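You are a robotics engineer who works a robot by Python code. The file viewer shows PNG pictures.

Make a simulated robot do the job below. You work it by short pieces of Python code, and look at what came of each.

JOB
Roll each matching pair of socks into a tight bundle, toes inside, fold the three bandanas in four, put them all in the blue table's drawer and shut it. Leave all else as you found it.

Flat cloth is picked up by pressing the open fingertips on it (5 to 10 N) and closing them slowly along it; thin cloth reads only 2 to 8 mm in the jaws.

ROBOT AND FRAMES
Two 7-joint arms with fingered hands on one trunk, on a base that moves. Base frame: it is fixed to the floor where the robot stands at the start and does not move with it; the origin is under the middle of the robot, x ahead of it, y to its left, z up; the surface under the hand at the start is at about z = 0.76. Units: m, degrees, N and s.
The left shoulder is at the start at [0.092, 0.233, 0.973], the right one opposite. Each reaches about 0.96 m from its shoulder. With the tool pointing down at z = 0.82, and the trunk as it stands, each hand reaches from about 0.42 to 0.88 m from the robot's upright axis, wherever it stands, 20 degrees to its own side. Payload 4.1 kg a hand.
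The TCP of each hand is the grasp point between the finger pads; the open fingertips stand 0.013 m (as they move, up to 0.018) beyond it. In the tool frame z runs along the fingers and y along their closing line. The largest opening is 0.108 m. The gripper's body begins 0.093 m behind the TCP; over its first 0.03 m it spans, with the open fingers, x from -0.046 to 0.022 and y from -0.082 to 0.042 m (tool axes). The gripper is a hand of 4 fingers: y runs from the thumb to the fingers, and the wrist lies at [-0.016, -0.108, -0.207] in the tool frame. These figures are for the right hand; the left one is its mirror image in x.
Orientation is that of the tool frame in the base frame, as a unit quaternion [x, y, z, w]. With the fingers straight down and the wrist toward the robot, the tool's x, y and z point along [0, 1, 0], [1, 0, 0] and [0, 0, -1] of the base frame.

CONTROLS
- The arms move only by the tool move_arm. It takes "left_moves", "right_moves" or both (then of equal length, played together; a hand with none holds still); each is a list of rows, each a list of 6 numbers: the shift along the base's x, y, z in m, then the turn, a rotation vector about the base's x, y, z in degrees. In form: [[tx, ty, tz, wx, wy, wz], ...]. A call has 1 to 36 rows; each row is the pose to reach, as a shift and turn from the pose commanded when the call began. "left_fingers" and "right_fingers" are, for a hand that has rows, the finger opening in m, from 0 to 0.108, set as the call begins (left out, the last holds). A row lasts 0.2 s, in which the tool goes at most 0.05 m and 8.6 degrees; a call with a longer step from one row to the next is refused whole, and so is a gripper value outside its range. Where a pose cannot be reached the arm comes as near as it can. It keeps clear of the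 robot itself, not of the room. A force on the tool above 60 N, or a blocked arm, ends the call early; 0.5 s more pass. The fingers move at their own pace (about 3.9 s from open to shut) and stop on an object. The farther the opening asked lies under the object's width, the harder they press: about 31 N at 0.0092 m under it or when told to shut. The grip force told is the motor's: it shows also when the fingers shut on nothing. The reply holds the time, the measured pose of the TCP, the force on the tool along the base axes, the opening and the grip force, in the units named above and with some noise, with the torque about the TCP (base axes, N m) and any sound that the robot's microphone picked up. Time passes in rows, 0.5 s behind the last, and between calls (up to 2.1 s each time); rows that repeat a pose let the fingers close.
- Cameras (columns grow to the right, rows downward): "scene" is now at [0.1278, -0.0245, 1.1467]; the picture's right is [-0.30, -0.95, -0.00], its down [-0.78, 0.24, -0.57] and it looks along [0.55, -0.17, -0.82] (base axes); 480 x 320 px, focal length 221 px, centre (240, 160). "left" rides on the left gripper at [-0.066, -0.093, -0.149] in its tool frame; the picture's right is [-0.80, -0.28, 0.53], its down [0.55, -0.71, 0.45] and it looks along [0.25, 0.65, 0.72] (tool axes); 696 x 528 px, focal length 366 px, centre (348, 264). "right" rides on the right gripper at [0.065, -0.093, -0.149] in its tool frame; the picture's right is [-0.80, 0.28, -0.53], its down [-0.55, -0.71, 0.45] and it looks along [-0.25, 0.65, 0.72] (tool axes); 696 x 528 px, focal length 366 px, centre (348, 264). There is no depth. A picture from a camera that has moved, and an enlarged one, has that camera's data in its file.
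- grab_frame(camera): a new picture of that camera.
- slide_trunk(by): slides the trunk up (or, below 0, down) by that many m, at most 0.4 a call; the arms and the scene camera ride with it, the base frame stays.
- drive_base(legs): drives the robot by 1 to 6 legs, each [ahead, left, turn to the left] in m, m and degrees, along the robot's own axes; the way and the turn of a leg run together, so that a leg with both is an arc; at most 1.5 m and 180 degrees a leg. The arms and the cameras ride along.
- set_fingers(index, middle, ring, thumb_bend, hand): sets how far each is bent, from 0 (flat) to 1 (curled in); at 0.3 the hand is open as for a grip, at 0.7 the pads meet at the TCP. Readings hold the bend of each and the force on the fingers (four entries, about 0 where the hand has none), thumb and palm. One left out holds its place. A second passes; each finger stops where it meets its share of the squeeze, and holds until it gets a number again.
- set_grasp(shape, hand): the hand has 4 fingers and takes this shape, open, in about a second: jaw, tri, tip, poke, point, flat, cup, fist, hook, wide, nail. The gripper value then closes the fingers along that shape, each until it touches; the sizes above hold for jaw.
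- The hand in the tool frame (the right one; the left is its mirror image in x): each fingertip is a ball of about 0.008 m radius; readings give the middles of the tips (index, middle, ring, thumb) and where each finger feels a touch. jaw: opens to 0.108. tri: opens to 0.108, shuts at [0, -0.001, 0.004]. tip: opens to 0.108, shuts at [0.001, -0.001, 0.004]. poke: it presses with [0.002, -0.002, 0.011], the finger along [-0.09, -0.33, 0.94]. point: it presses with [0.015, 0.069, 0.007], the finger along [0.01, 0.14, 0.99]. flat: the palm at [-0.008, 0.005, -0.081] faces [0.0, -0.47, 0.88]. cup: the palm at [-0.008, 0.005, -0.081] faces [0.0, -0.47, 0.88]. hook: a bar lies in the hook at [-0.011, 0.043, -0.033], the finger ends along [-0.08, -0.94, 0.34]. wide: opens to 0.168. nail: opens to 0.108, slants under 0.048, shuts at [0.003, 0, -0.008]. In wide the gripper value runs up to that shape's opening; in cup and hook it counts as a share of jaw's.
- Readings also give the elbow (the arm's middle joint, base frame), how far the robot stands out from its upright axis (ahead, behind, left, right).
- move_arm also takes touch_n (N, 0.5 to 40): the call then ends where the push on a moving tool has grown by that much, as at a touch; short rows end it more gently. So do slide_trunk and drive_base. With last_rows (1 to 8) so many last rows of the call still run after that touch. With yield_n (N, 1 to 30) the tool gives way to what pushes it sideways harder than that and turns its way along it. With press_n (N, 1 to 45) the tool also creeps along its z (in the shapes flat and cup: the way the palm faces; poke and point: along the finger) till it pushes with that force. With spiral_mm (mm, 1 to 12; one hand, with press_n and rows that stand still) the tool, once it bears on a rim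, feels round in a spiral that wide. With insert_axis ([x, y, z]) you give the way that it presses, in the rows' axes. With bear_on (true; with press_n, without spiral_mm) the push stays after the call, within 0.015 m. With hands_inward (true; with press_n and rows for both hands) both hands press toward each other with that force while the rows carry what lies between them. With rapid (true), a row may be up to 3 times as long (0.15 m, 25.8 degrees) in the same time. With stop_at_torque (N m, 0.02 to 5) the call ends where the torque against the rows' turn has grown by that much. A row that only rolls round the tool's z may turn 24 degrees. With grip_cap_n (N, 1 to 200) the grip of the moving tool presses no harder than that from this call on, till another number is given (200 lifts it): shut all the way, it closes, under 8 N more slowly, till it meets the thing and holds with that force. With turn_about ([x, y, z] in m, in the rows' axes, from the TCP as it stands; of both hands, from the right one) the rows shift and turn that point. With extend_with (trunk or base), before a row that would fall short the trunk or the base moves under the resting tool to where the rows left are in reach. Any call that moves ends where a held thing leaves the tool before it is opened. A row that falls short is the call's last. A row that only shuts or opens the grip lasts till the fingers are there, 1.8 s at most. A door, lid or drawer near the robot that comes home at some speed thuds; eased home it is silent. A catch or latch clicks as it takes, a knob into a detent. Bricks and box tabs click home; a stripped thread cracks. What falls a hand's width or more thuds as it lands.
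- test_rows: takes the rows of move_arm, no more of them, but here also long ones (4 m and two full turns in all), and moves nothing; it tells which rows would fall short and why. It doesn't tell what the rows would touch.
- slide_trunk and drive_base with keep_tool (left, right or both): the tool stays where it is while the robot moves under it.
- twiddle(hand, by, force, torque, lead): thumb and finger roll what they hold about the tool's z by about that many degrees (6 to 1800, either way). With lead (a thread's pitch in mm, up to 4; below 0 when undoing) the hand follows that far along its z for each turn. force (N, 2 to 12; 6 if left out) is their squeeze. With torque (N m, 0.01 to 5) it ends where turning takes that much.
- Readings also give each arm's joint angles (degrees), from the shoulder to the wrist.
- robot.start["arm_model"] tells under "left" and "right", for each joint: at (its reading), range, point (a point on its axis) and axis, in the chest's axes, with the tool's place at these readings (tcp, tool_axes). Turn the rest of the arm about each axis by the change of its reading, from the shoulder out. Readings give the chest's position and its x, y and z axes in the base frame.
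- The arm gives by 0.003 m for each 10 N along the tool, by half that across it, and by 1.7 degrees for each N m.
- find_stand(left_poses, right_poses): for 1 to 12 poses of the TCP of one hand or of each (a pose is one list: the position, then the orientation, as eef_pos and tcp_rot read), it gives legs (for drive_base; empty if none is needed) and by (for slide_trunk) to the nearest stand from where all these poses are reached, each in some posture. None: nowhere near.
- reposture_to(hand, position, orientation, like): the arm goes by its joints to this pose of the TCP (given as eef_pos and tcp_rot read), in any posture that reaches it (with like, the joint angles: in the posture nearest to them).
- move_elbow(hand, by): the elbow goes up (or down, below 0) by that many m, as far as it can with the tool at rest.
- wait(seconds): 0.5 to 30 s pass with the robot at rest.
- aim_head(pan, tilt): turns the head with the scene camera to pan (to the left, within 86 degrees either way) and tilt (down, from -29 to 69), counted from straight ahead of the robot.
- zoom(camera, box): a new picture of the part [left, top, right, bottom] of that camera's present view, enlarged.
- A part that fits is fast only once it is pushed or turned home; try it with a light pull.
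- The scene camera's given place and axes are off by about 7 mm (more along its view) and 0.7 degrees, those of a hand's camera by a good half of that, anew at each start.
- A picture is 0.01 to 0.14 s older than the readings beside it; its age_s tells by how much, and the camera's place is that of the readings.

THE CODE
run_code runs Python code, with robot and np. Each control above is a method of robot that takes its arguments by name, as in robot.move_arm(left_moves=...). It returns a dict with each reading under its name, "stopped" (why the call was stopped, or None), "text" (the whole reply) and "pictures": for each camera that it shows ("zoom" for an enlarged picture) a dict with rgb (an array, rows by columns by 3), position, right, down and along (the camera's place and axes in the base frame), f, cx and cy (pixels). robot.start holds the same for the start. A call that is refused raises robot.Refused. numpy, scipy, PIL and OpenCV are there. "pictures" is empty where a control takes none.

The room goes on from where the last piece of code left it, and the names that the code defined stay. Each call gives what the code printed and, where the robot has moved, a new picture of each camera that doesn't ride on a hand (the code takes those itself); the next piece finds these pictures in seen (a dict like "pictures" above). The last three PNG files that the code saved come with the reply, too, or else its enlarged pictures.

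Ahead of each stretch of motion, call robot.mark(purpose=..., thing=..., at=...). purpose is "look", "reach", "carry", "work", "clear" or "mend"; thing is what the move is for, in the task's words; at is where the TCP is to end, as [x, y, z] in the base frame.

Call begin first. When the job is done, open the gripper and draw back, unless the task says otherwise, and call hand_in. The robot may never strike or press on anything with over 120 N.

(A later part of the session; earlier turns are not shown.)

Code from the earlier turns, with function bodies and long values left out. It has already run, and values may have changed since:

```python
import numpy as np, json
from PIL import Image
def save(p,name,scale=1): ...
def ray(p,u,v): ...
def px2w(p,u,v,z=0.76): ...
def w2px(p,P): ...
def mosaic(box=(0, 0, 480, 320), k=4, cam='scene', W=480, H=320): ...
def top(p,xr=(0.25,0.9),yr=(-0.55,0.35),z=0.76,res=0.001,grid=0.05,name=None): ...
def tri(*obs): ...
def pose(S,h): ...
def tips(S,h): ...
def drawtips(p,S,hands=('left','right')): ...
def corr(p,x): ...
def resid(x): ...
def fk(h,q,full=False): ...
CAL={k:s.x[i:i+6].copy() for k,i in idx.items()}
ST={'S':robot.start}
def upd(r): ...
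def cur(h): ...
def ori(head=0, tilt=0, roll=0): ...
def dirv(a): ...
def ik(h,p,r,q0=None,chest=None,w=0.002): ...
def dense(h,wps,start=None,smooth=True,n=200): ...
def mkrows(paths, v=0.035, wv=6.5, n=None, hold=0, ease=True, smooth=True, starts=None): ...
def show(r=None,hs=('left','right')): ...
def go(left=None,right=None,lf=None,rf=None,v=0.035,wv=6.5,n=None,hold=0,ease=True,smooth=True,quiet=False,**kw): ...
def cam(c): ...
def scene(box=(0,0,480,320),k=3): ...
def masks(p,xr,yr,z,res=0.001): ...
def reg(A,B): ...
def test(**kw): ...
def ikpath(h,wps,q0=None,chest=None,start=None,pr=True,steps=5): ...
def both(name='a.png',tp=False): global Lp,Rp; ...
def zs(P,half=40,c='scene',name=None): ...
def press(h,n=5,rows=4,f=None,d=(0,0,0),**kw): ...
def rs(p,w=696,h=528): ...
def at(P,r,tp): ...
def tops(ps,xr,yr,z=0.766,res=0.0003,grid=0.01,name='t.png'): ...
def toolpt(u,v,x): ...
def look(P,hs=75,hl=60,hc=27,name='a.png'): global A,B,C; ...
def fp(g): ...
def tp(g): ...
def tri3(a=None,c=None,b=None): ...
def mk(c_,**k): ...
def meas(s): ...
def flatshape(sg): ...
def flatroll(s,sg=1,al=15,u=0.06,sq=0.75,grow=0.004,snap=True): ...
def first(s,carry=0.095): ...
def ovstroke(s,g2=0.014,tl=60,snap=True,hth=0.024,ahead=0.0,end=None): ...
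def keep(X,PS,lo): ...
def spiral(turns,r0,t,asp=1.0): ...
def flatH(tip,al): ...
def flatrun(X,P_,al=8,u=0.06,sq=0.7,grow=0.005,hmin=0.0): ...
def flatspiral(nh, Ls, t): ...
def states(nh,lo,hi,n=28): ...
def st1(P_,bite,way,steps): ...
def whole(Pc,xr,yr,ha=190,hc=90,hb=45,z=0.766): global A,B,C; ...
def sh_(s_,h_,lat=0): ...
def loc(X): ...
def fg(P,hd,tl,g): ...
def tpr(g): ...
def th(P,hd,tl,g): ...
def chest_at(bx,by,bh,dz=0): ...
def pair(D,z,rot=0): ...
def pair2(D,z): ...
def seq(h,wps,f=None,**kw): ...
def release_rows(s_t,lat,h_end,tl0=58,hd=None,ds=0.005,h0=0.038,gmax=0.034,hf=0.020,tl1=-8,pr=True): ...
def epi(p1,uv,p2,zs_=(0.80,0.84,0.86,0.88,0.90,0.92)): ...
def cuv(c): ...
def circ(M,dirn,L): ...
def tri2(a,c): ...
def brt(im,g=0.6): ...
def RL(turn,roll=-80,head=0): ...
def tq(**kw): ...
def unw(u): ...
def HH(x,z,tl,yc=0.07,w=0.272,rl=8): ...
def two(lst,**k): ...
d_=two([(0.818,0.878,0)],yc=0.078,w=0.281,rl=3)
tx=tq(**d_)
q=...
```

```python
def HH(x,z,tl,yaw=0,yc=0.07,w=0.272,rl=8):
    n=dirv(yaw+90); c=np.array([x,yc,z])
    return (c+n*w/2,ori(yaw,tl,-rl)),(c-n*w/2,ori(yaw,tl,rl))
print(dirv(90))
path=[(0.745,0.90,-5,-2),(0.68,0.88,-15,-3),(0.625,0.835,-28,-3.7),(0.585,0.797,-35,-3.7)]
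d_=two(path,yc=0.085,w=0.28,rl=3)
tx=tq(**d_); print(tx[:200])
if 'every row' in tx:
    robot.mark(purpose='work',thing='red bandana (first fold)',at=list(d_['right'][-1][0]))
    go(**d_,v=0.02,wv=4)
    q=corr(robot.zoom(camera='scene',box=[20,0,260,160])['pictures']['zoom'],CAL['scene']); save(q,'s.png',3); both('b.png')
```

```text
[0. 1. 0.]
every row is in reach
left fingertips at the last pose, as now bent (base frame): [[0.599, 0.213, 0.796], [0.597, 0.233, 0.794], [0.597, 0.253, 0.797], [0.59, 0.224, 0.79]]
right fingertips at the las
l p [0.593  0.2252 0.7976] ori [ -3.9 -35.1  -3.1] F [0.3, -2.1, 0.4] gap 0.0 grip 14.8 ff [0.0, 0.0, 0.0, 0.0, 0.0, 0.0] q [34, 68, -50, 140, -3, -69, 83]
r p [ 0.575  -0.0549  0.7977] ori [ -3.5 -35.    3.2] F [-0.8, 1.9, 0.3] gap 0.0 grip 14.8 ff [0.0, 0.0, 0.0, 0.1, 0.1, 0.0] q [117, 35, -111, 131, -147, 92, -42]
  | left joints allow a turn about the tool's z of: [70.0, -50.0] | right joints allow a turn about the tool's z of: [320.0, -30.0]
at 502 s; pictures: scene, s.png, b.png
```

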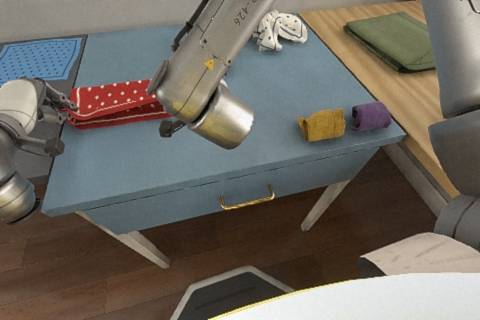

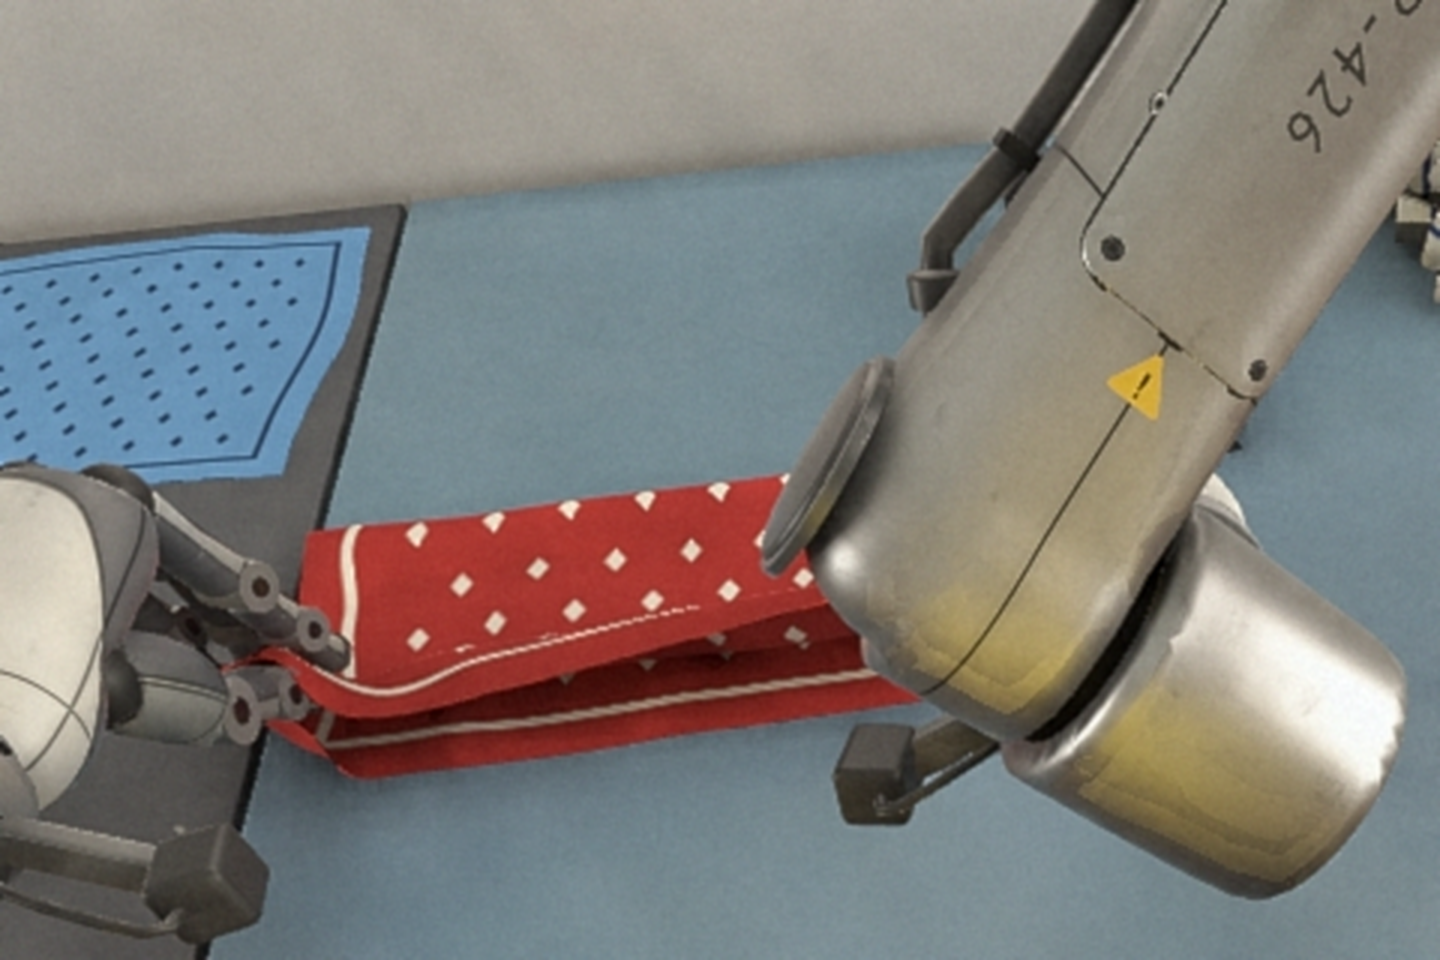

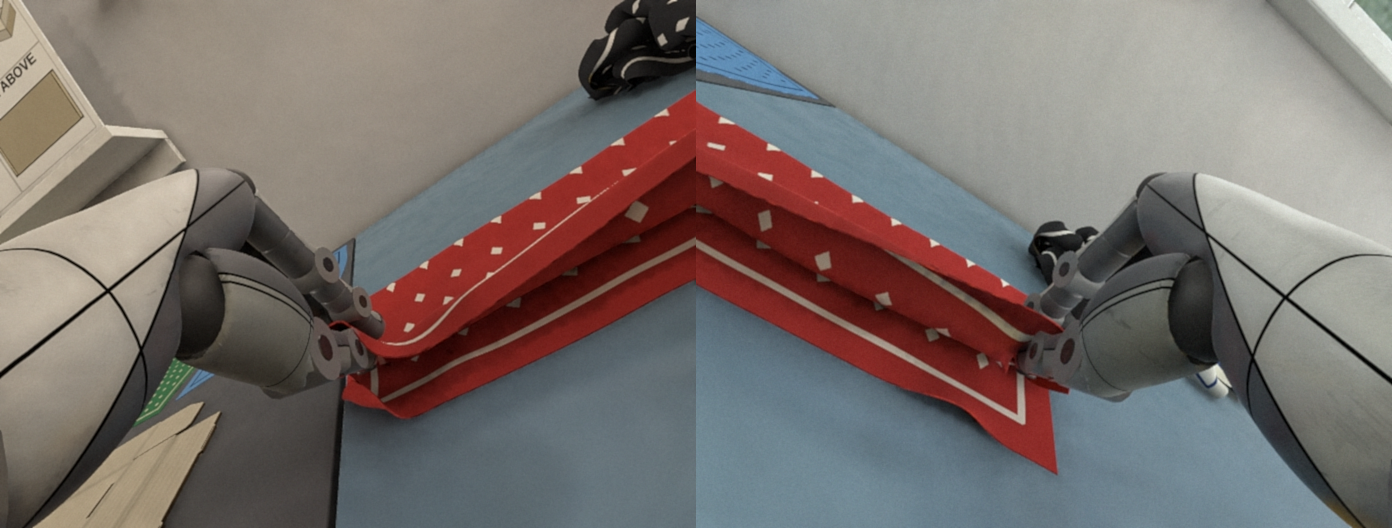

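```python
C=zs([0.585,0.235,0.775],80,c='left'); A=zs([0.6,-0.06,0.775],110,c='right')
Image.fromarray(np.hstack([brt(rs(A,928,704)),brt(rs(C,928,704))])).save('a.png')
for uv in [(345,527),(570,508),(720,490),(462,584),(616,559),(418,639),(574,609)]:
    print(uv,px2w(q,uv[0]/3,uv[1]/3,0.775),px2w(q,uv[0]/3,uv[1]/3,0.768))
```

```text
(345, 527) [0.708  0.2331 0.775 ] [0.7189 0.238  0.768 ]
(570, 508) [0.6954 0.1416 0.775 ] [0.7061 0.1447 0.768 ]
(720, 490) [0.6907 0.0787 0.775 ] [0.7013 0.0806 0.768 ]
(462, 584) [0.6553 0.1834 0.775 ] [0.6652 0.1873 0.768 ]
(616, 559) [0.6545 0.1227 0.775 ] [0.6644 0.1254 0.768 ]
(418, 639) [0.625  0.1982 0.775 ] [0.6343 0.2024 0.768 ]
(574, 609) [0.6266 0.1391 0.775 ] [0.636  0.1422 0.768 ]
at 502 s; pictures: a.png
```

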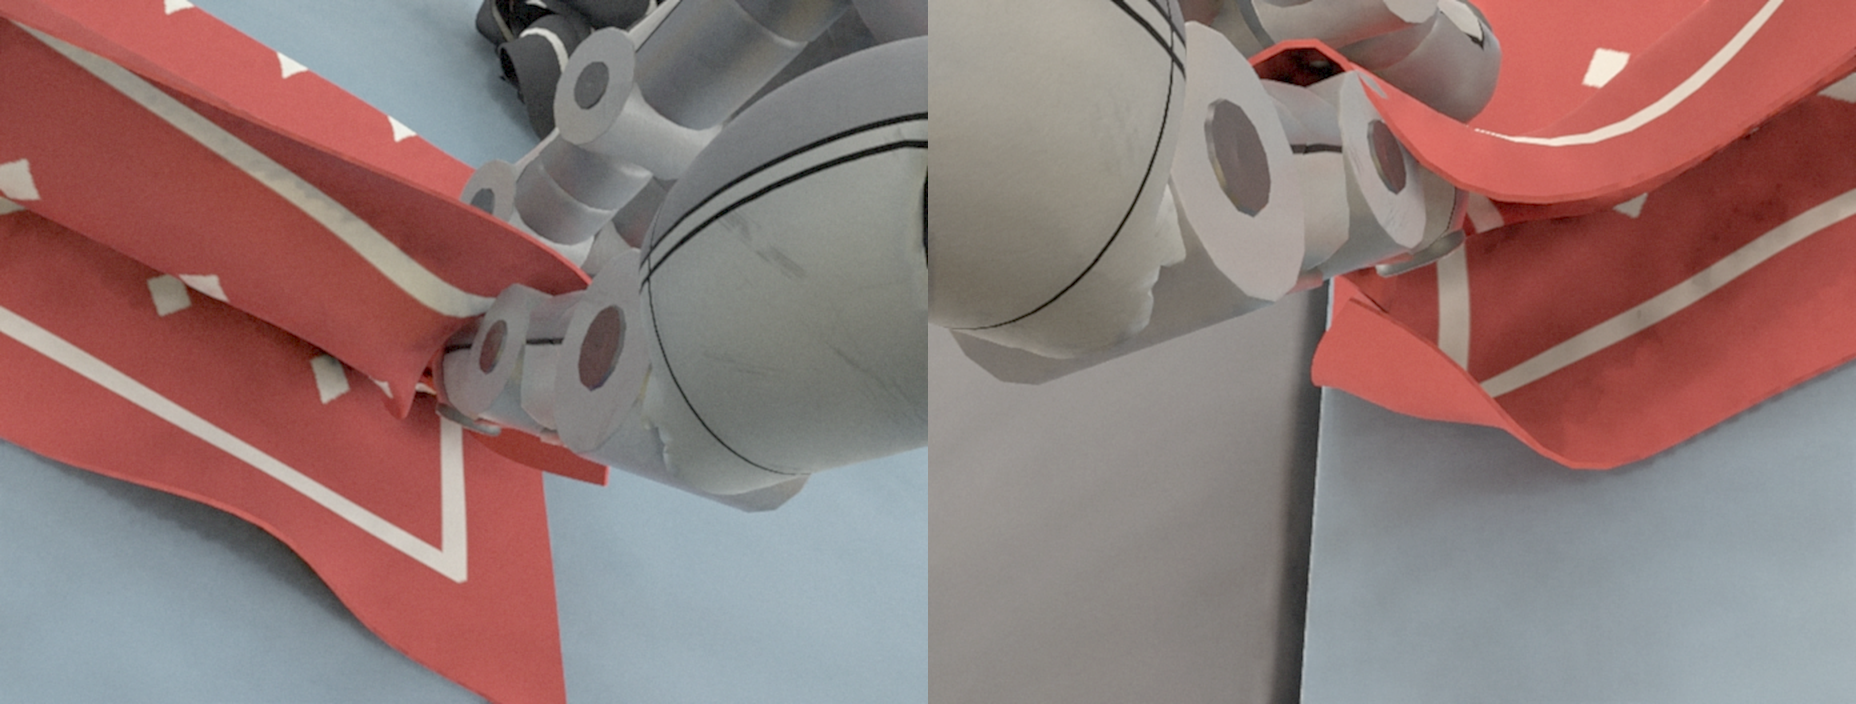

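```python
path=[(0.66,0.865,-20,-3.7),(0.73,0.895,-8,-3.7),(0.765,0.885,-5,-3.7),(0.735,0.862,-15,-3.7),(0.69,0.838,-28,-3.7),(0.65,0.82,-35,-3.7)]
d_=two(path,yc=0.085,w=0.28,rl=3)
tx=tq(**d_); print(tx[:200])
if 'every row' in tx:
    robot.mark(purpose='mend',thing='red bandana (first fold)',at=list(d_['right'][-1][0]))
    go(**d_,v=0.022,wv=5)
    q=corr(robot.zoom(camera='scene',box=[20,0,260,160])['pictures']['zoom'],CAL['scene']); save(q,'s.png',3); both('b.png')
```

```text
every row is in reach
left fingertips at the last pose, as now bent (base frame): [[0.665, 0.213, 0.818], [0.663, 0.234, 0.816], [0.663, 0.252, 0.819], [0.656, 0.223, 0.812]]
right fingertips at the l
l p [0.6591 0.2245 0.8198] ori [ -3.8 -34.8  -3.2] F [0.0, -1.5, 0.6] gap 0.0 grip 15.2 ff [0.0, 0.0, 0.0, 0.0, 0.0, 0.1] q [42, 65, -50, 131, 5, -65, 80]
r p [ 0.6414 -0.0545  0.8201] ori [ -3.7 -35.    2.7] F [-1.0, 1.6, 0.4] gap 0.0 grip 15.2 ff [0.1, 0.0, 0.0, 0.0, 0.1, 0.0] q [119, 38, -113, 121, -146, 80, -49]
  | left joints allow a turn about the tool's z of: [70.0, -60.0] | right joints allow a turn about the tool's z of: [290.0, -140.0]
at 506 s; pictures: scene, s.png, b.png
```

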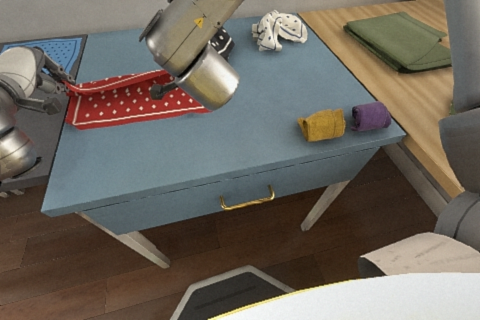

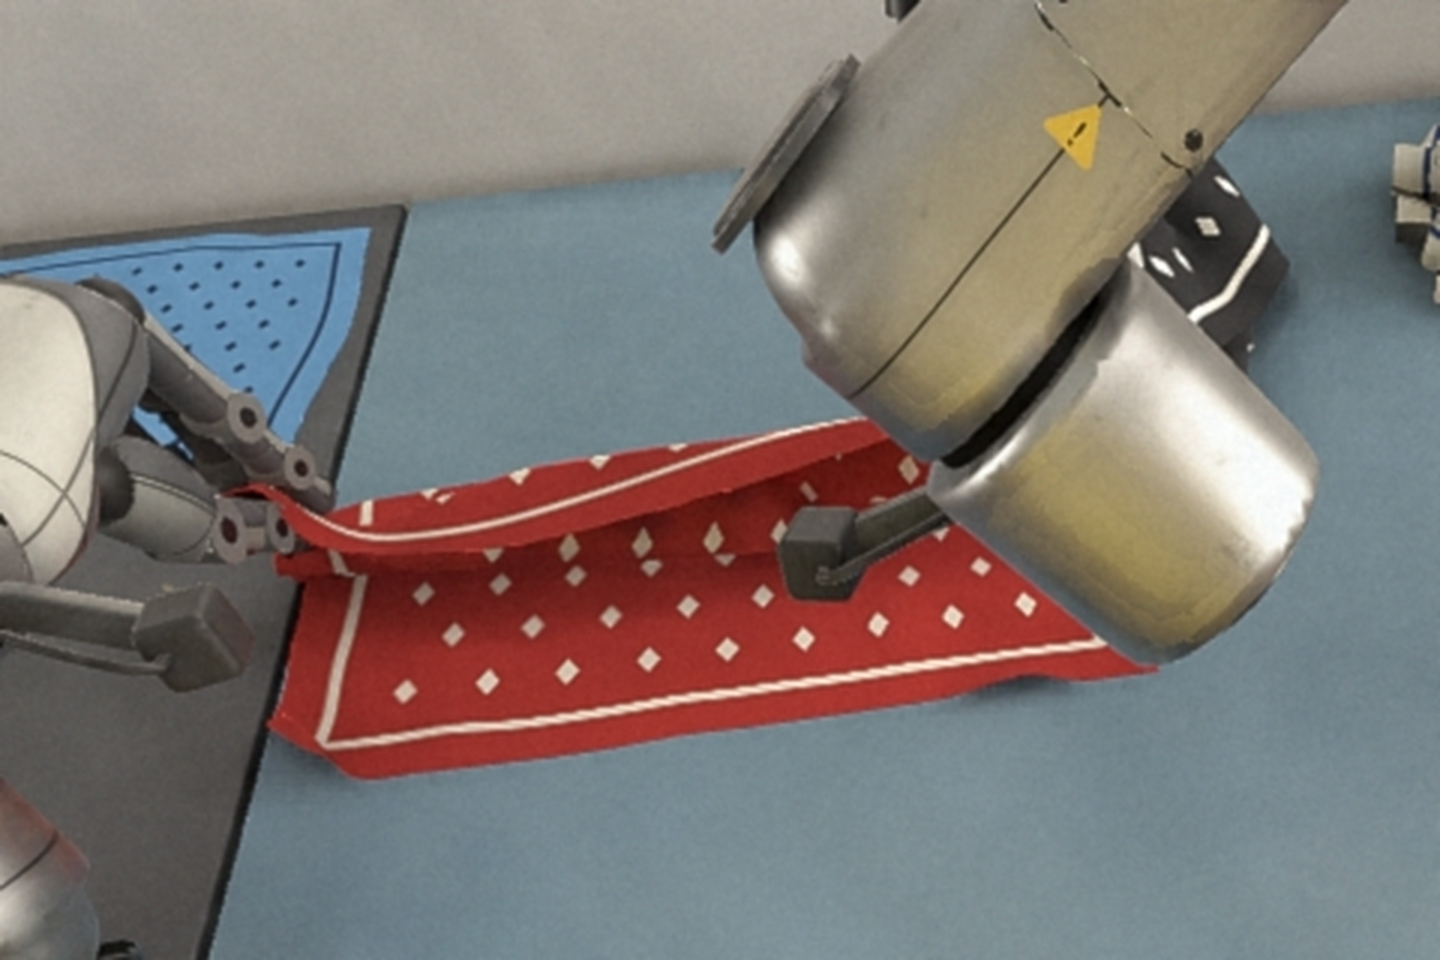

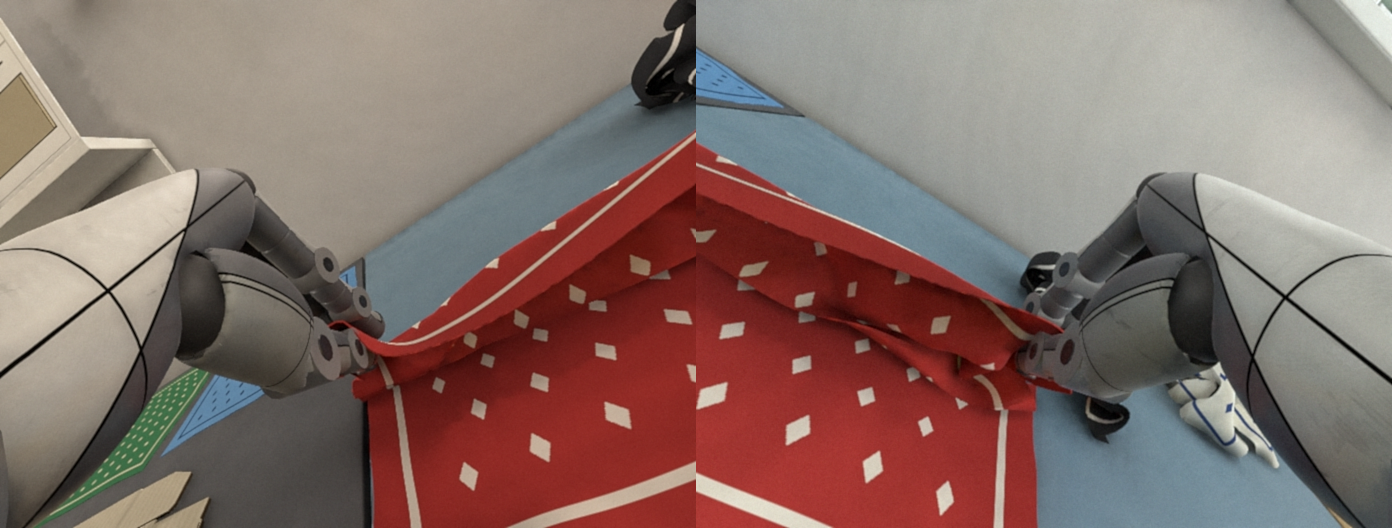

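```python
print(px2w(q,368/3,503/3,0.775),px2w(q,600/3,457/3,0.775))
path=[(0.61,0.803,-35,-3.7),(0.577,0.787,-35,-3.7)]
d_=two(path,yc=0.084,w=0.28,rl=3)
tx=tq(**d_); print(tx[:200])
if 'every row' in tx:
    robot.mark(purpose='work',thing='red bandana (first fold)',at=list(d_['right'][-1][0]))
    go(**d_,v=0.015,wv=5)
    q=corr(robot.zoom(camera='scene',box=[20,0,260,160])['pictures']['zoom'],CAL['scene']); save(q,'s.png',3); both('b.png')
```

```text
[0.7235 0.2255 0.775 ] [0.7306 0.1292 0.775 ]
every row is in reach
left fingertips at the last pose, as now bent (base frame): [[0.592, 0.212, 0.786], [0.59, 0.233, 0.783], [0.59, 0.251, 0.786], [0.583, 0.222, 0.78]]
right fingertips at the last
l p [0.5864 0.2235 0.7865] ori [ -4.  -34.9  -2.6] F [0.4, -0.1, 1.5] gap 0.0 grip 14.8 ff [0.0, 0.1, 0.0, 0.0, 0.0, 0.1] q [32, 67, -51, 141, -5, -70, 83]
r p [ 0.568  -0.0561  0.7865] ori [ -4.  -35.1   3.2] F [-0.5, 2.5, 1.3] gap 0.0 grip 14.7 ff [0.0, 0.0, 0.1, 0.1, 0.0, 0.1] q [117, 34, -112, 132, -147, 93, -39]
  | left joints allow a turn about the tool's z of: [80.0, -50.0] | right joints allow a turn about the tool's z of: [320.0, -30.0]
at 508 s; pictures: scene, s.png, b.png
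```

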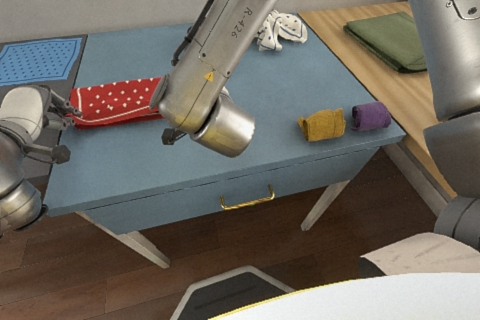

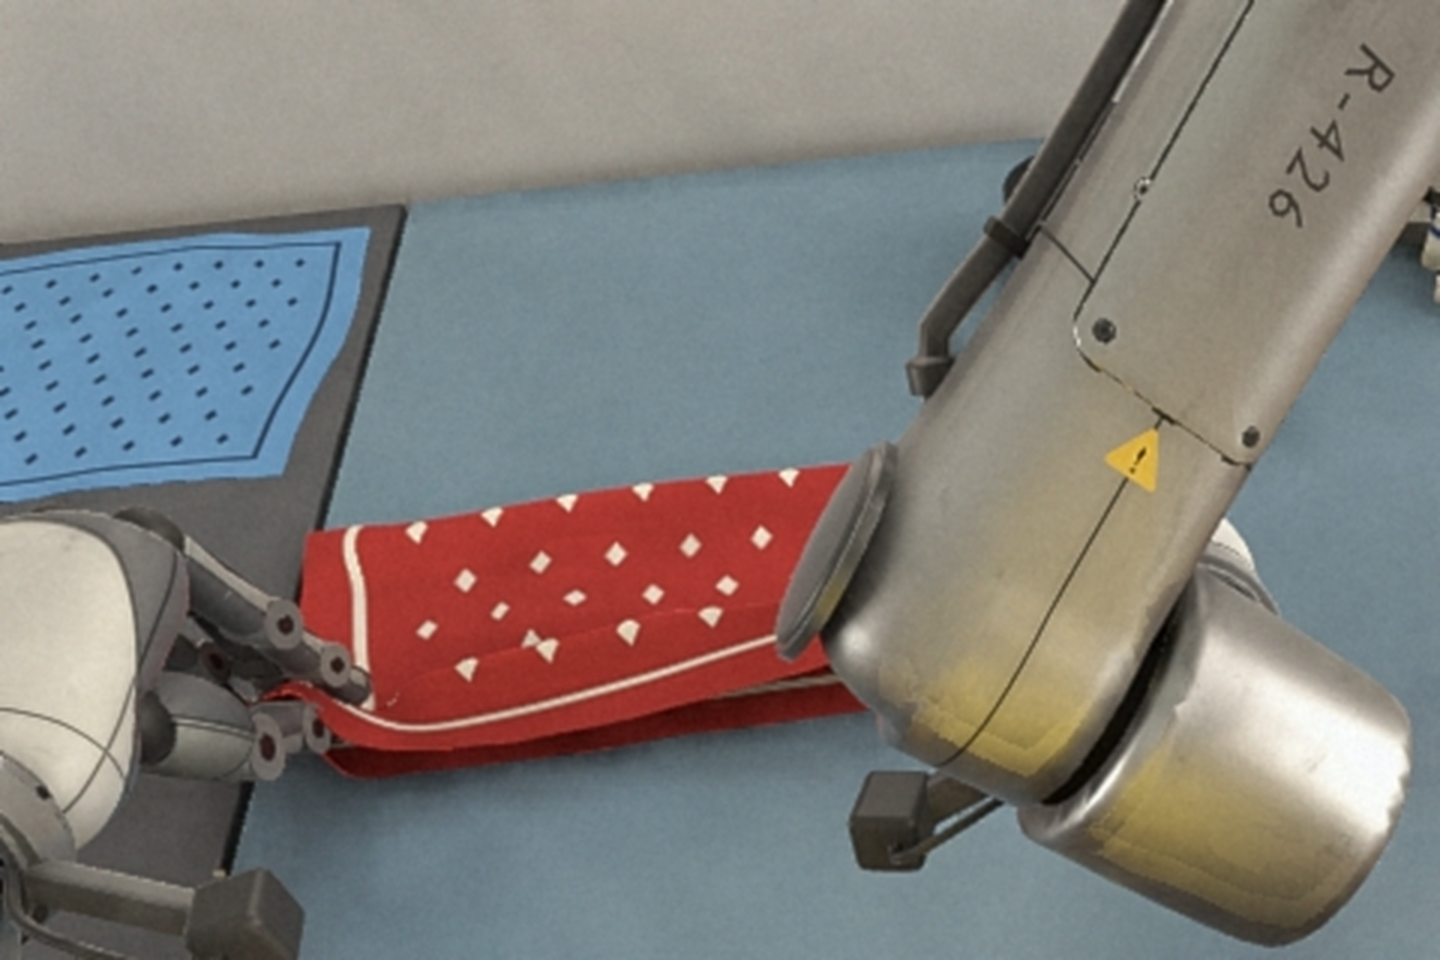

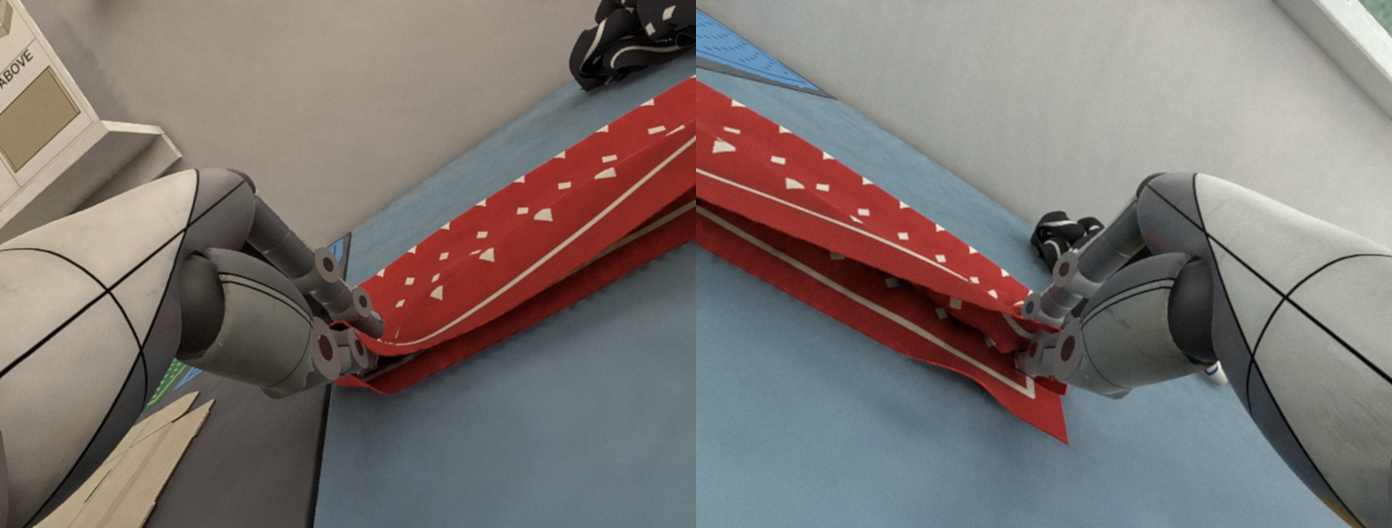

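```python
C=zs([0.66,0.16,0.775],85,c='left'); B=zs([0.66,0.16,0.775],26)
Image.fromarray(np.hstack([brt(rs(C,928,704),0.8),brt(rs(B,1056,704),0.8)])).save('a.png')
```

```text
at 508 s; pictures: a.png
```

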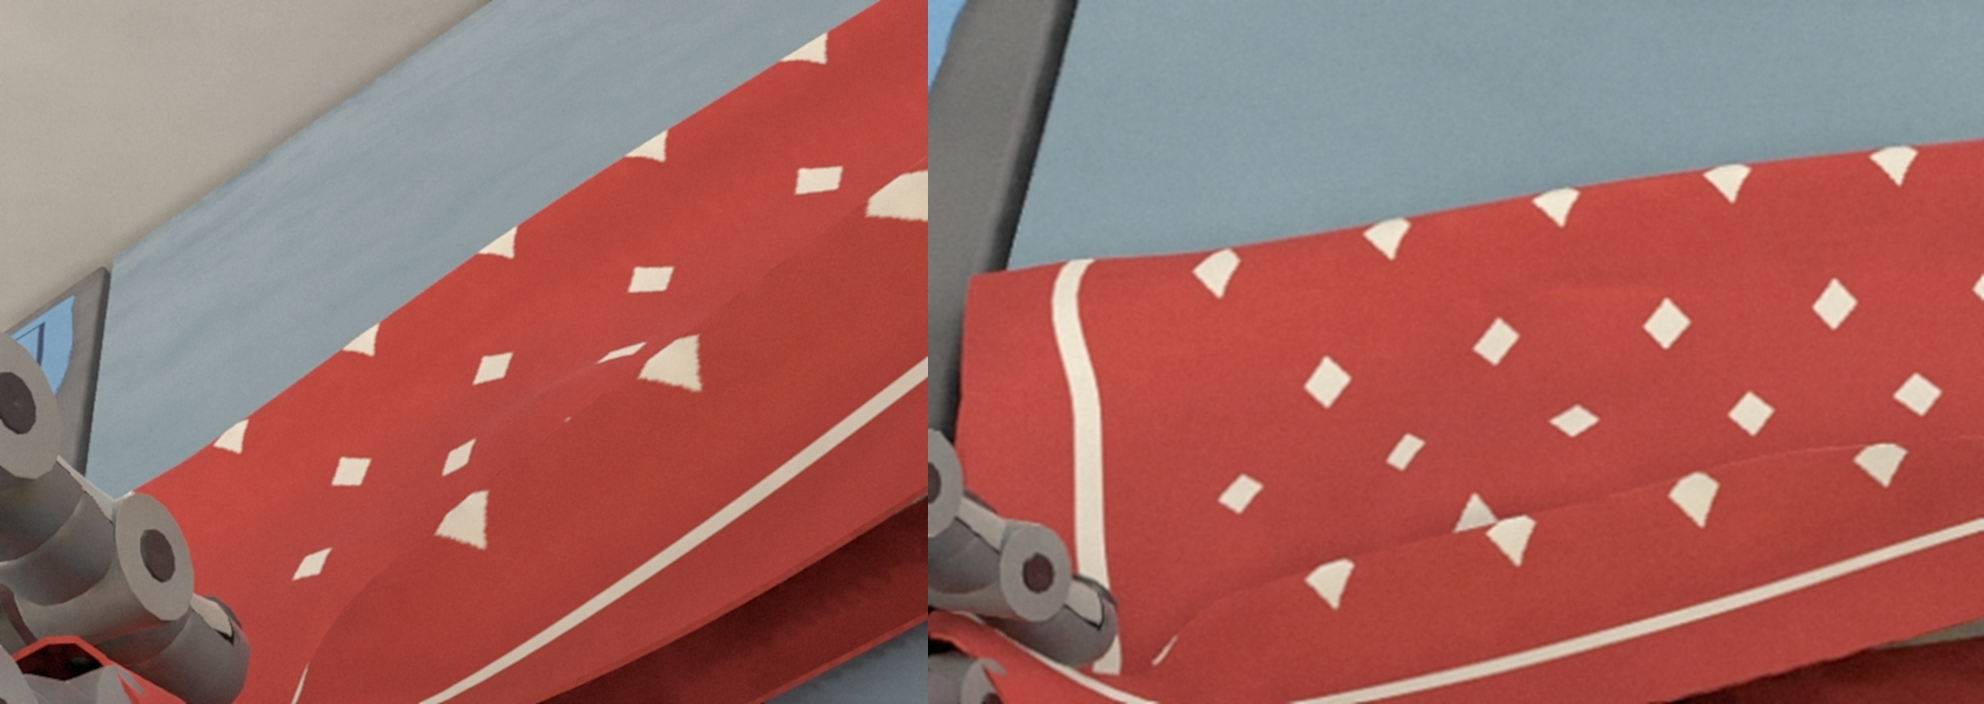

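```python
def tcb(c,b,P=None): return tri((C if P is None else P,c[0]*0.75,c[1]*0.75),(B,(b[0]-928)/2.2,b[1]/2.2))
for nm,c,b in [('r5 tip',(242,452),(1221,296)),('r5 tip',(513,258),(1564,226)),('r5 tip',(825,63),(1900,184)),('r4',(351,471),(1327,382)),('r4',(650,279),(1666,323)),('r4',(819,180),(1834,304)),('r3',(311,564),(1241,494)),('r3',(459,457),(1405,451)),('r1 tip',(486,548),(1337,607)),('r1 tip',(701,390),(1520,564))]:
    print(nm,tcb(c,b))
```

```text
r5 tip (array([0.6917, 0.2029, 0.7721]), [0.0014, 0.0014])
r5 tip (array([0.6945, 0.1415, 0.7736]), [0.0006, 0.0006])
r5 tip (array([0.6915, 0.0794, 0.773 ]), [0.0004, 0.0004])
r4 (array([0.6706, 0.1869, 0.765 ]), [0.001, 0.001])
r4 (array([0.6732, 0.1269, 0.7638]), [0.0005, 0.0005])
r4 (array([0.6714, 0.0962, 0.763 ]), [0.0004, 0.0004])
r3 (array([0.6387, 0.1986, 0.7677]), [0.0008, 0.0008])
r3 (array([0.6423, 0.1708, 0.768 ]), [0.0007, 0.0007])
r1 tip (array([0.5908, 0.1754, 0.7775]), [0.0007, 0.0007])
r1 tip (array([0.5902, 0.1448, 0.7802]), [0.0004, 0.0004])
at 508 s; pictures: none, as the robot has not moved
```

```python
path=[(0.64,0.85,-28,-3.7),(0.71,0.89,-18,-3.7),(0.755,0.885,-15,-3.7),(0.73,0.86,-20,-3.7),(0.68,0.828,-30,-3.7),(0.635,0.80,-35,-3.7),(0.604,0.785,-35,-3.7)]
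d_=two(path,yc=0.083,w=0.281,rl=3)
tx=tq(**d_); print(tx[:200])
if 'every row' in tx:
    robot.mark(purpose='mend',thing='red bandana (first fold)',at=list(d_['right'][-1][0]))
    go(**d_,v=0.022,wv=5)
    C=zs([0.66,0.16,0.775],95,c='left'); B=zs([0.66,0.16,0.775],30)
    Image.fromarray(np.hstack([brt(rs(C,928,704),0.8),brt(rs(B,1056,704),0.8)])).save('a.png'); both('b.png')
```

```text
every row is in reach
left fingertips at the last pose, as now bent (base frame): [[0.618, 0.212, 0.784], [0.616, 0.233, 0.782], [0.616, 0.251, 0.785], [0.61, 0.222, 0.778]]
right fingertips at the la
l p [0.6131 0.2237 0.7857] ori [ -3.  -35.4  -3.3] F [0.6, -0.1, 1.8] gap 0.0 grip 14.9 ff [0.0, 0.0, 0.1, 0.0, 0.1, 0.0] q [34, 64, -50, 136, -4, -68, 82]
r p [ 0.595  -0.0573  0.7857] ori [ -3.6 -34.9   2.7] F [-1.3, 1.0, 0.5] gap 0.0 grip 15.2 ff [0.0, 0.0, 0.0, 0.0, 0.1, 0.0] q [116, 35, -114, 128, -149, 89, -42]
  | left joints allow a turn about the tool's z of: [70.0, -50.0] | right joints allow a turn about the tool's z of: [320.0, -30.0]
at 514 s; pictures: scene, a.png, b.png
```

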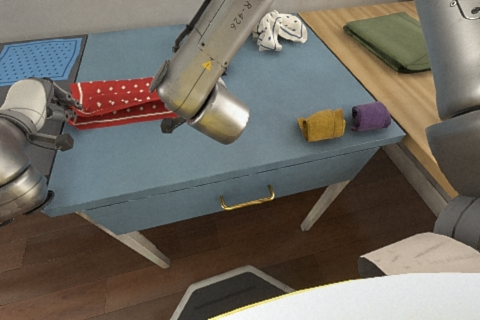

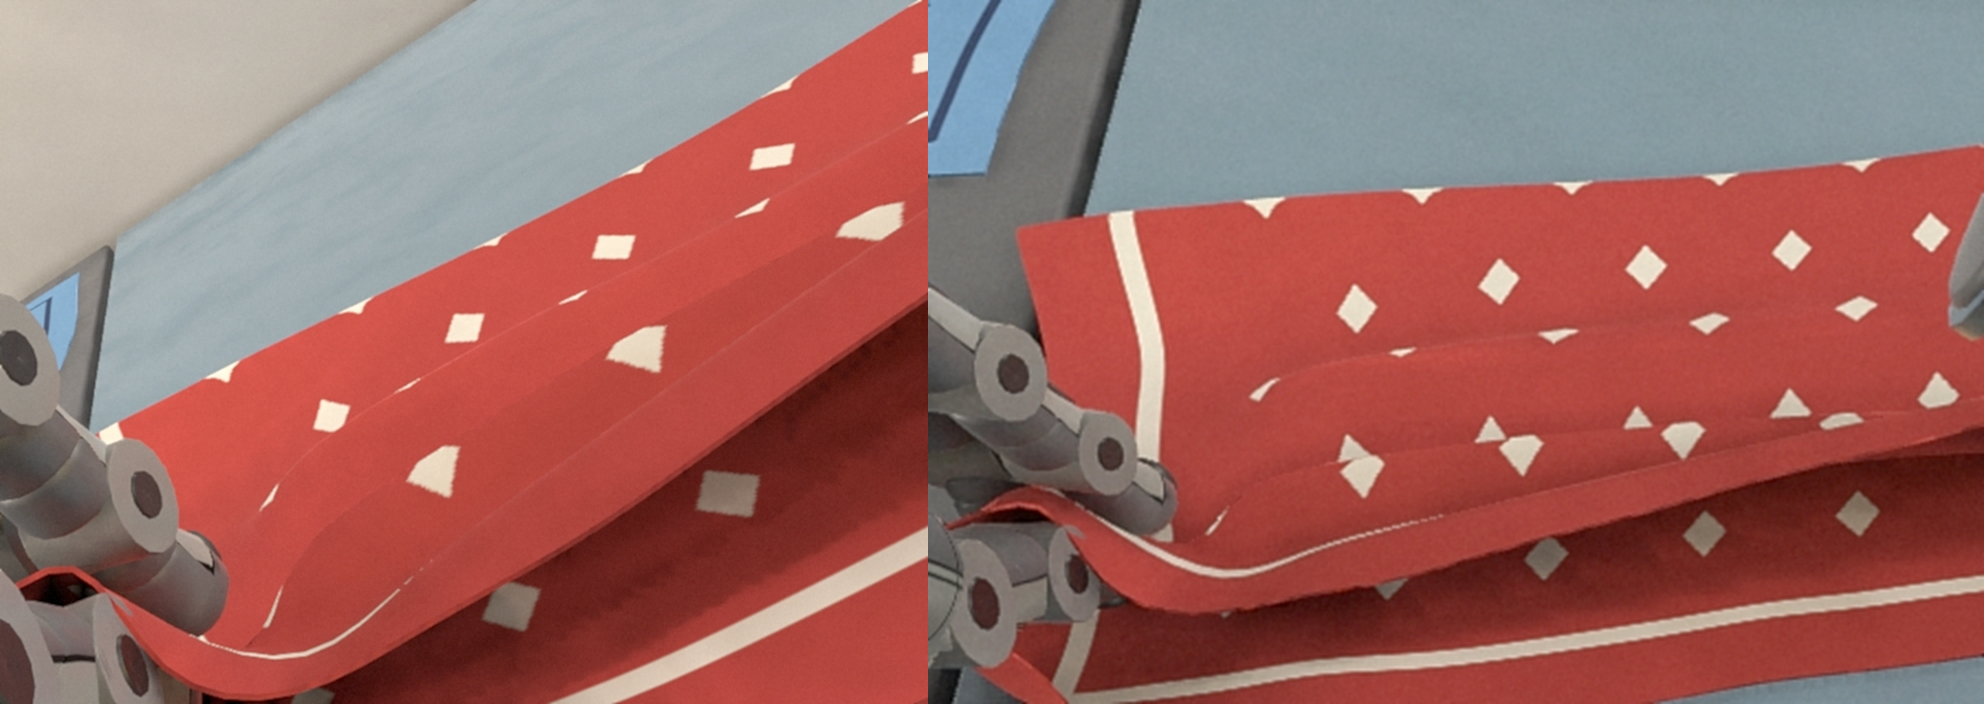

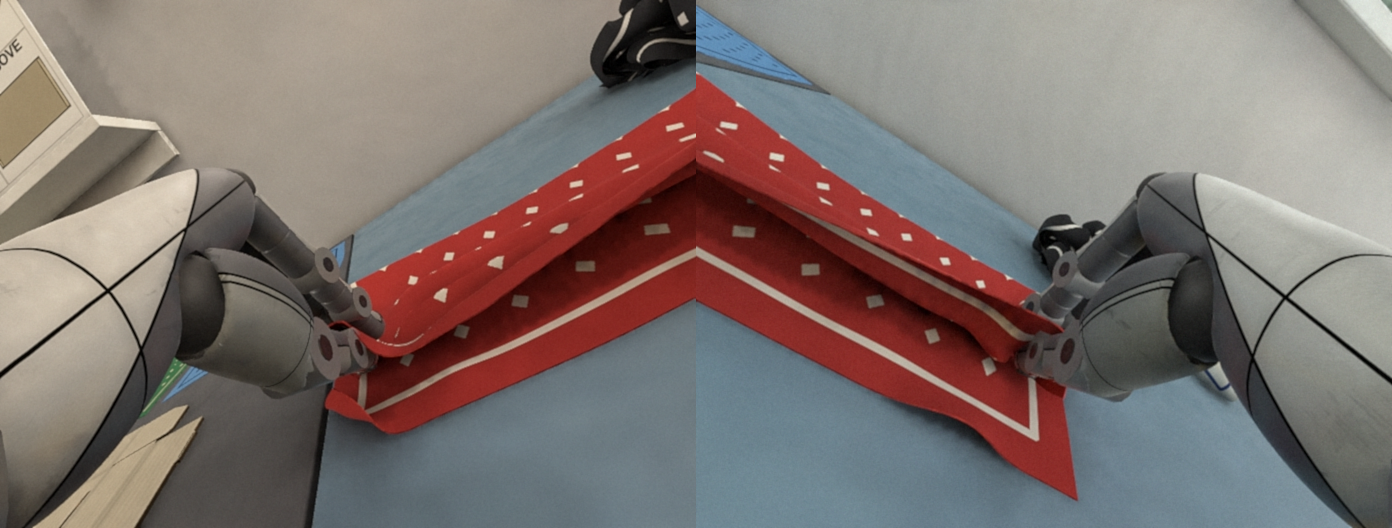

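```python
print(tcb((464,327),(1499,281)),tcb((772,156),(1792,250)),tcb((331,416),(1357,308)))
robot.mark(purpose='clear',thing='red bandana',at=[0.56,-0.08,0.86])
d_=two([(0.598,0.786,-35,-3.7)],yc=0.083,w=0.281,rl=3)
go(**d_,lf=0.022,rf=0.022,n=2,hold=4)
d_=two([(0.568,0.795,-30,-3.7),(0.545,0.83,-18,-3.7),(0.55,0.89,-8,-3.7)],yc=0.083,w=0.29,rl=3)
tx=tq(**d_); print(tx[:200])
if 'every row' in tx:
    go(**d_,v=0.018,wv=5)
    q=corr(robot.zoom(camera='scene',box=[20,0,260,160])['pictures']['zoom'],CAL['scene']); save(q,'s.png',3); both('b.png')
```

```text
(array([0.6946, 0.1553, 0.7663]), [0.0006, 0.0006]) (array([0.6933, 0.0936, 0.7631]), [0.0001, 0.0001]) (array([0.6942, 0.1853, 0.7655]), [0.0008, 0.0008])
l p [0.6072 0.2233 0.7853] ori [ -4.3 -34.8  -2.7] F [0.8, -0.7, 0.6] gap 0.0211 grip 0.0 ff [0.0, 0.1, 0.1, 0.0, 0.1, 0.0] q [33, 65, -50, 137, -4, -68, 81]
r p [ 0.5892 -0.0574  0.7851] ori [ -3.9 -34.9   3.2] F [-0.2, 0.7, 0.3] gap 0.0241 grip 0.1 ff [0.0, 0.1, 0.0, 0.0, 0.0, 0.1] q [116, 35, -113, 129, -149, 90, -41]
  | left joints allow a turn about the tool's z of: [70.0, -50.0] | right joints allow a turn about the tool's z of: [320.0, -30.0]
every row is in reach
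left fingertips at the last pose, as now bent (base frame): [[0.578, 0.217, 0.889], [0.579, 0.236, 0.889], [0.58, 0.254, 0.892], [0.541, 0.229, 0.885]]
right fingertips at the la
STOPPED: stopped in row 7 (left hand): the arm was blocked; the commanded pose is now the measured one
l p [0.5556 0.2254 0.8194] ori [ -3.6 -21.   -3.5] F [-0.9, 0.7, 1.3] gap 0.0213 grip 0.0 ff [0.0, 0.0, 0.0, 0.0, 0.1, 0.1] q [29, 15, -7, 144, 10, -112, 24]
r p [ 0.5382 -0.0626  0.8224] ori [ -3.5 -20.8   3. ] F [-3.7, 1.0, -1.2] gap 0.0241 grip 0.0 ff [0.1, 0.1, 0.0, 0.1, 0.0, 0.1] q [124, 44, -108, 131, -129, 76, -51]
  | left joints allow a turn about the tool's z of: [260.0, -10.0] | right joints allow a turn about the tool's z of: [270.0, -150.0] | the left forearm leant on something, up to 38 N | stops so far: 1 | stopped in row 7 (left hand): the arm was blocked; the commanded pose is now the measured one
at 518 s; pictures: scene, s.png, b.png
```

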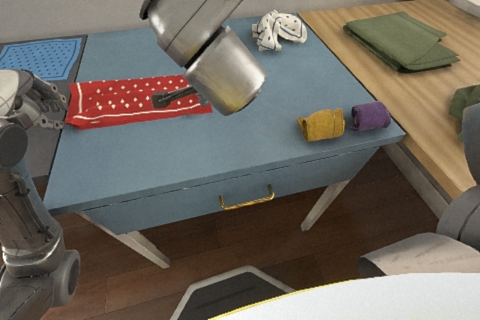

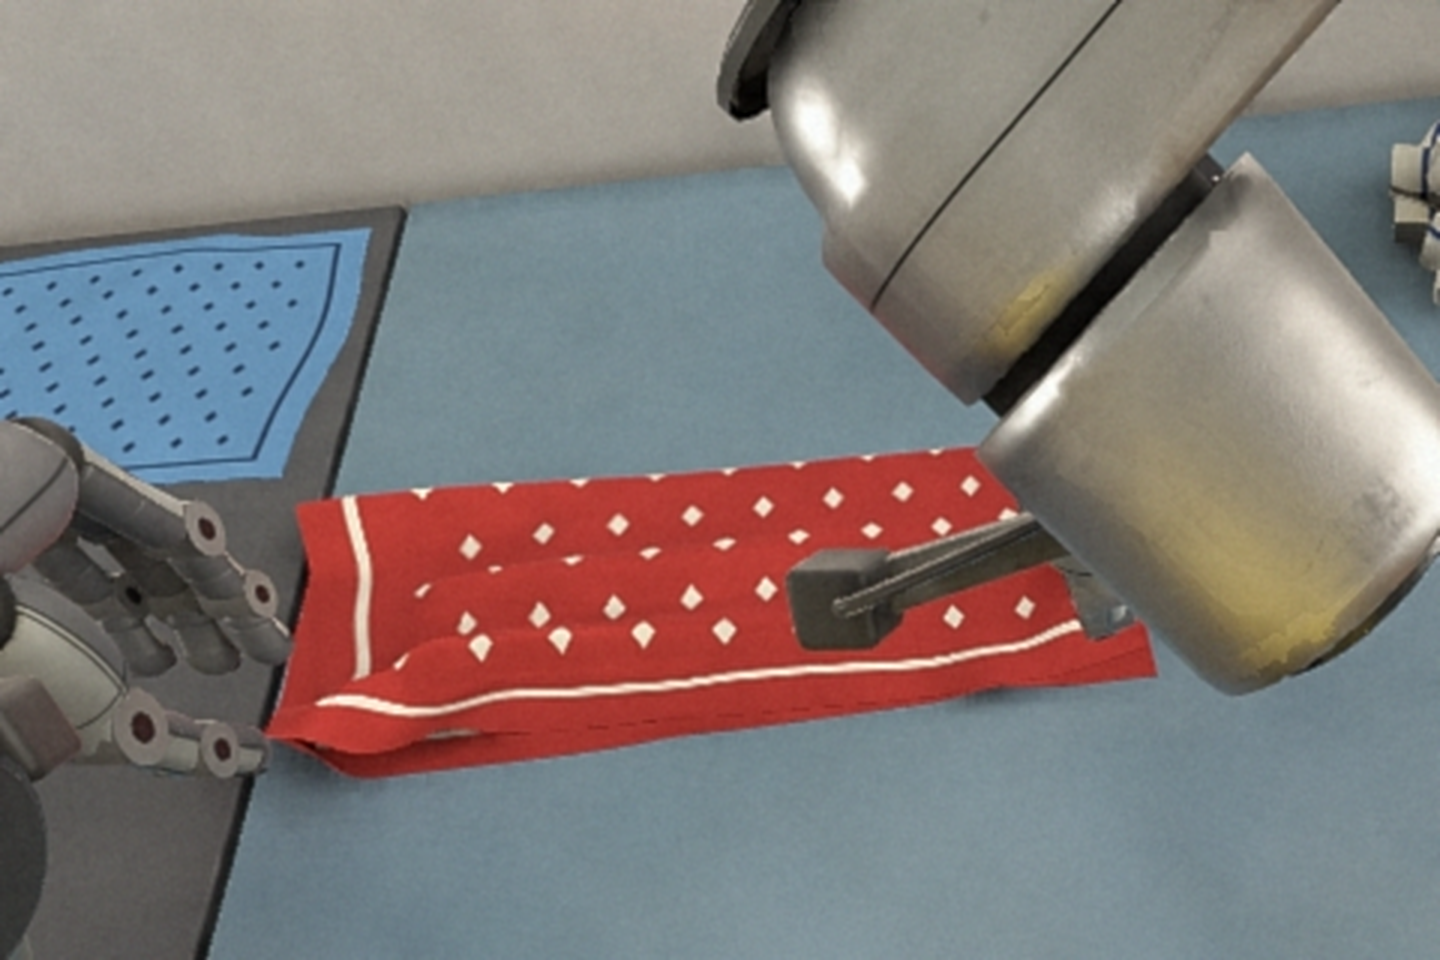

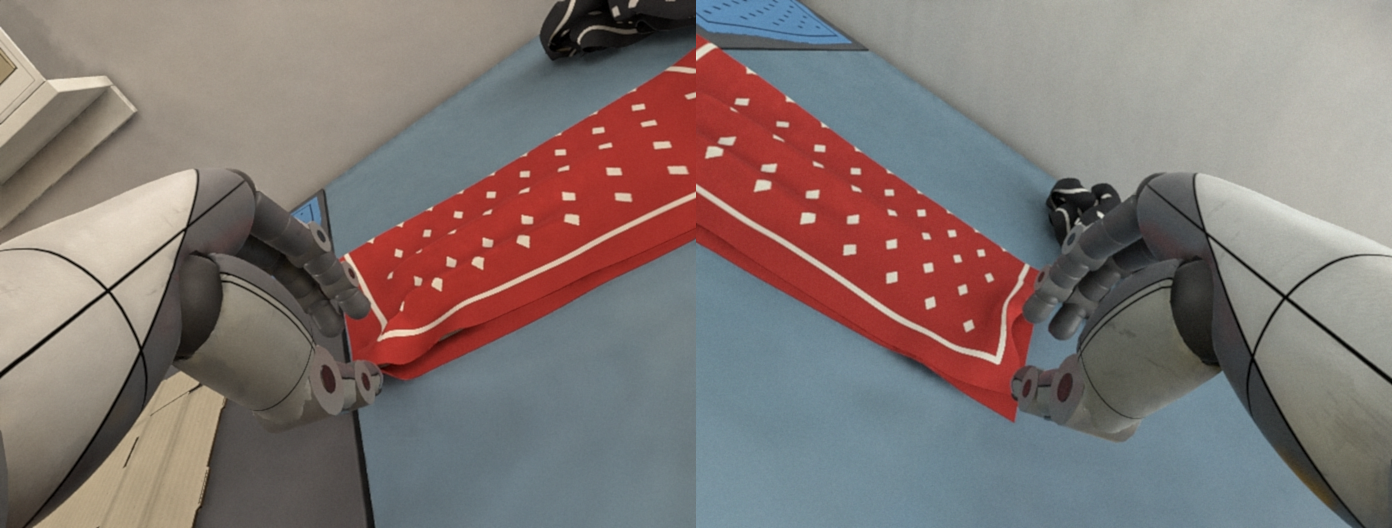

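```python
S=ST['S']; print(S['left_elbow'],S['right_elbow'],S['chest position'],S['robot x, y, heading'],S['trunk travel left (down, up)'])
def links(h,q=None):
    q=S[h+'_joint angles'] if q is None else q
    _,_,pts=fk(h,np.array(q,float),True); return np.array(pts)+np.array(ST['S']['chest position'])
print(links('left'))
for wps in ([((0.60,0.23,0.90),ori(-3,-20,-3))],[((0.60,0.23,0.93),ori(-30,-20,-3))],[((0.58,0.23,0.90),ori(-3,-30,-3))]):
    print(tq(left=wps)[:150]); ikpath('left',wps)
```

```text
[0.296, 0.318, 0.65] [0.388, -0.313, 1.213] [0.0027, 0.0004, 0.9555] [-0.0007, 0.0012, 0.2] [-0.462, 0.478]
[[0.069  0.1673 0.9558]
 [0.0797 0.2401 0.9584]
 [0.1364 0.2661 0.862 ]
 [0.296  0.3188 0.6508]
 [0.3377 0.2814 0.7458]
 [0.379  0.2662 0.9754]
 [0.4256 0.2605 0.9466]]
every row is in reach
left fingertips at the last pose, as now bent (base frame): [[0.619, 0.22, 0.902], [0.619, 0.239, 0.902], [0.62, 0.257, 0.905], 
l [0.6  0.23 0.9 ] [ -3. -20.  -3.] [  43   30   -9  136   26 -113   39] err 0.000 0.0 elb [0.36 0.39 0.75]
every row is in reach
left fingertips at the last pose, as now bent (base frame): [[0.612, 0.213, 0.932], [0.621, 0.23, 0.932], [0.63, 0.246, 0.935], 
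l [0.6  0.23 0.93] [-30. -20.  -3.] [  47   25   10  130   52 -113   15] err 0.000 0.0 elb [0.38 0.37 0.76]
every row is in reach
left fingertips at the last pose, as now bent (base frame): [[0.598, 0.22, 0.905], [0.599, 0.239, 0.905], [0.599, 0.258, 0.908],
l [0.58 0.23 0.9 ] [ -3. -30.  -3.] [  40   10    0  142    6 -113   15] err 0.000 0.0 elb [0.35 0.27 0.69]
at 518 s; pictures: scene
```

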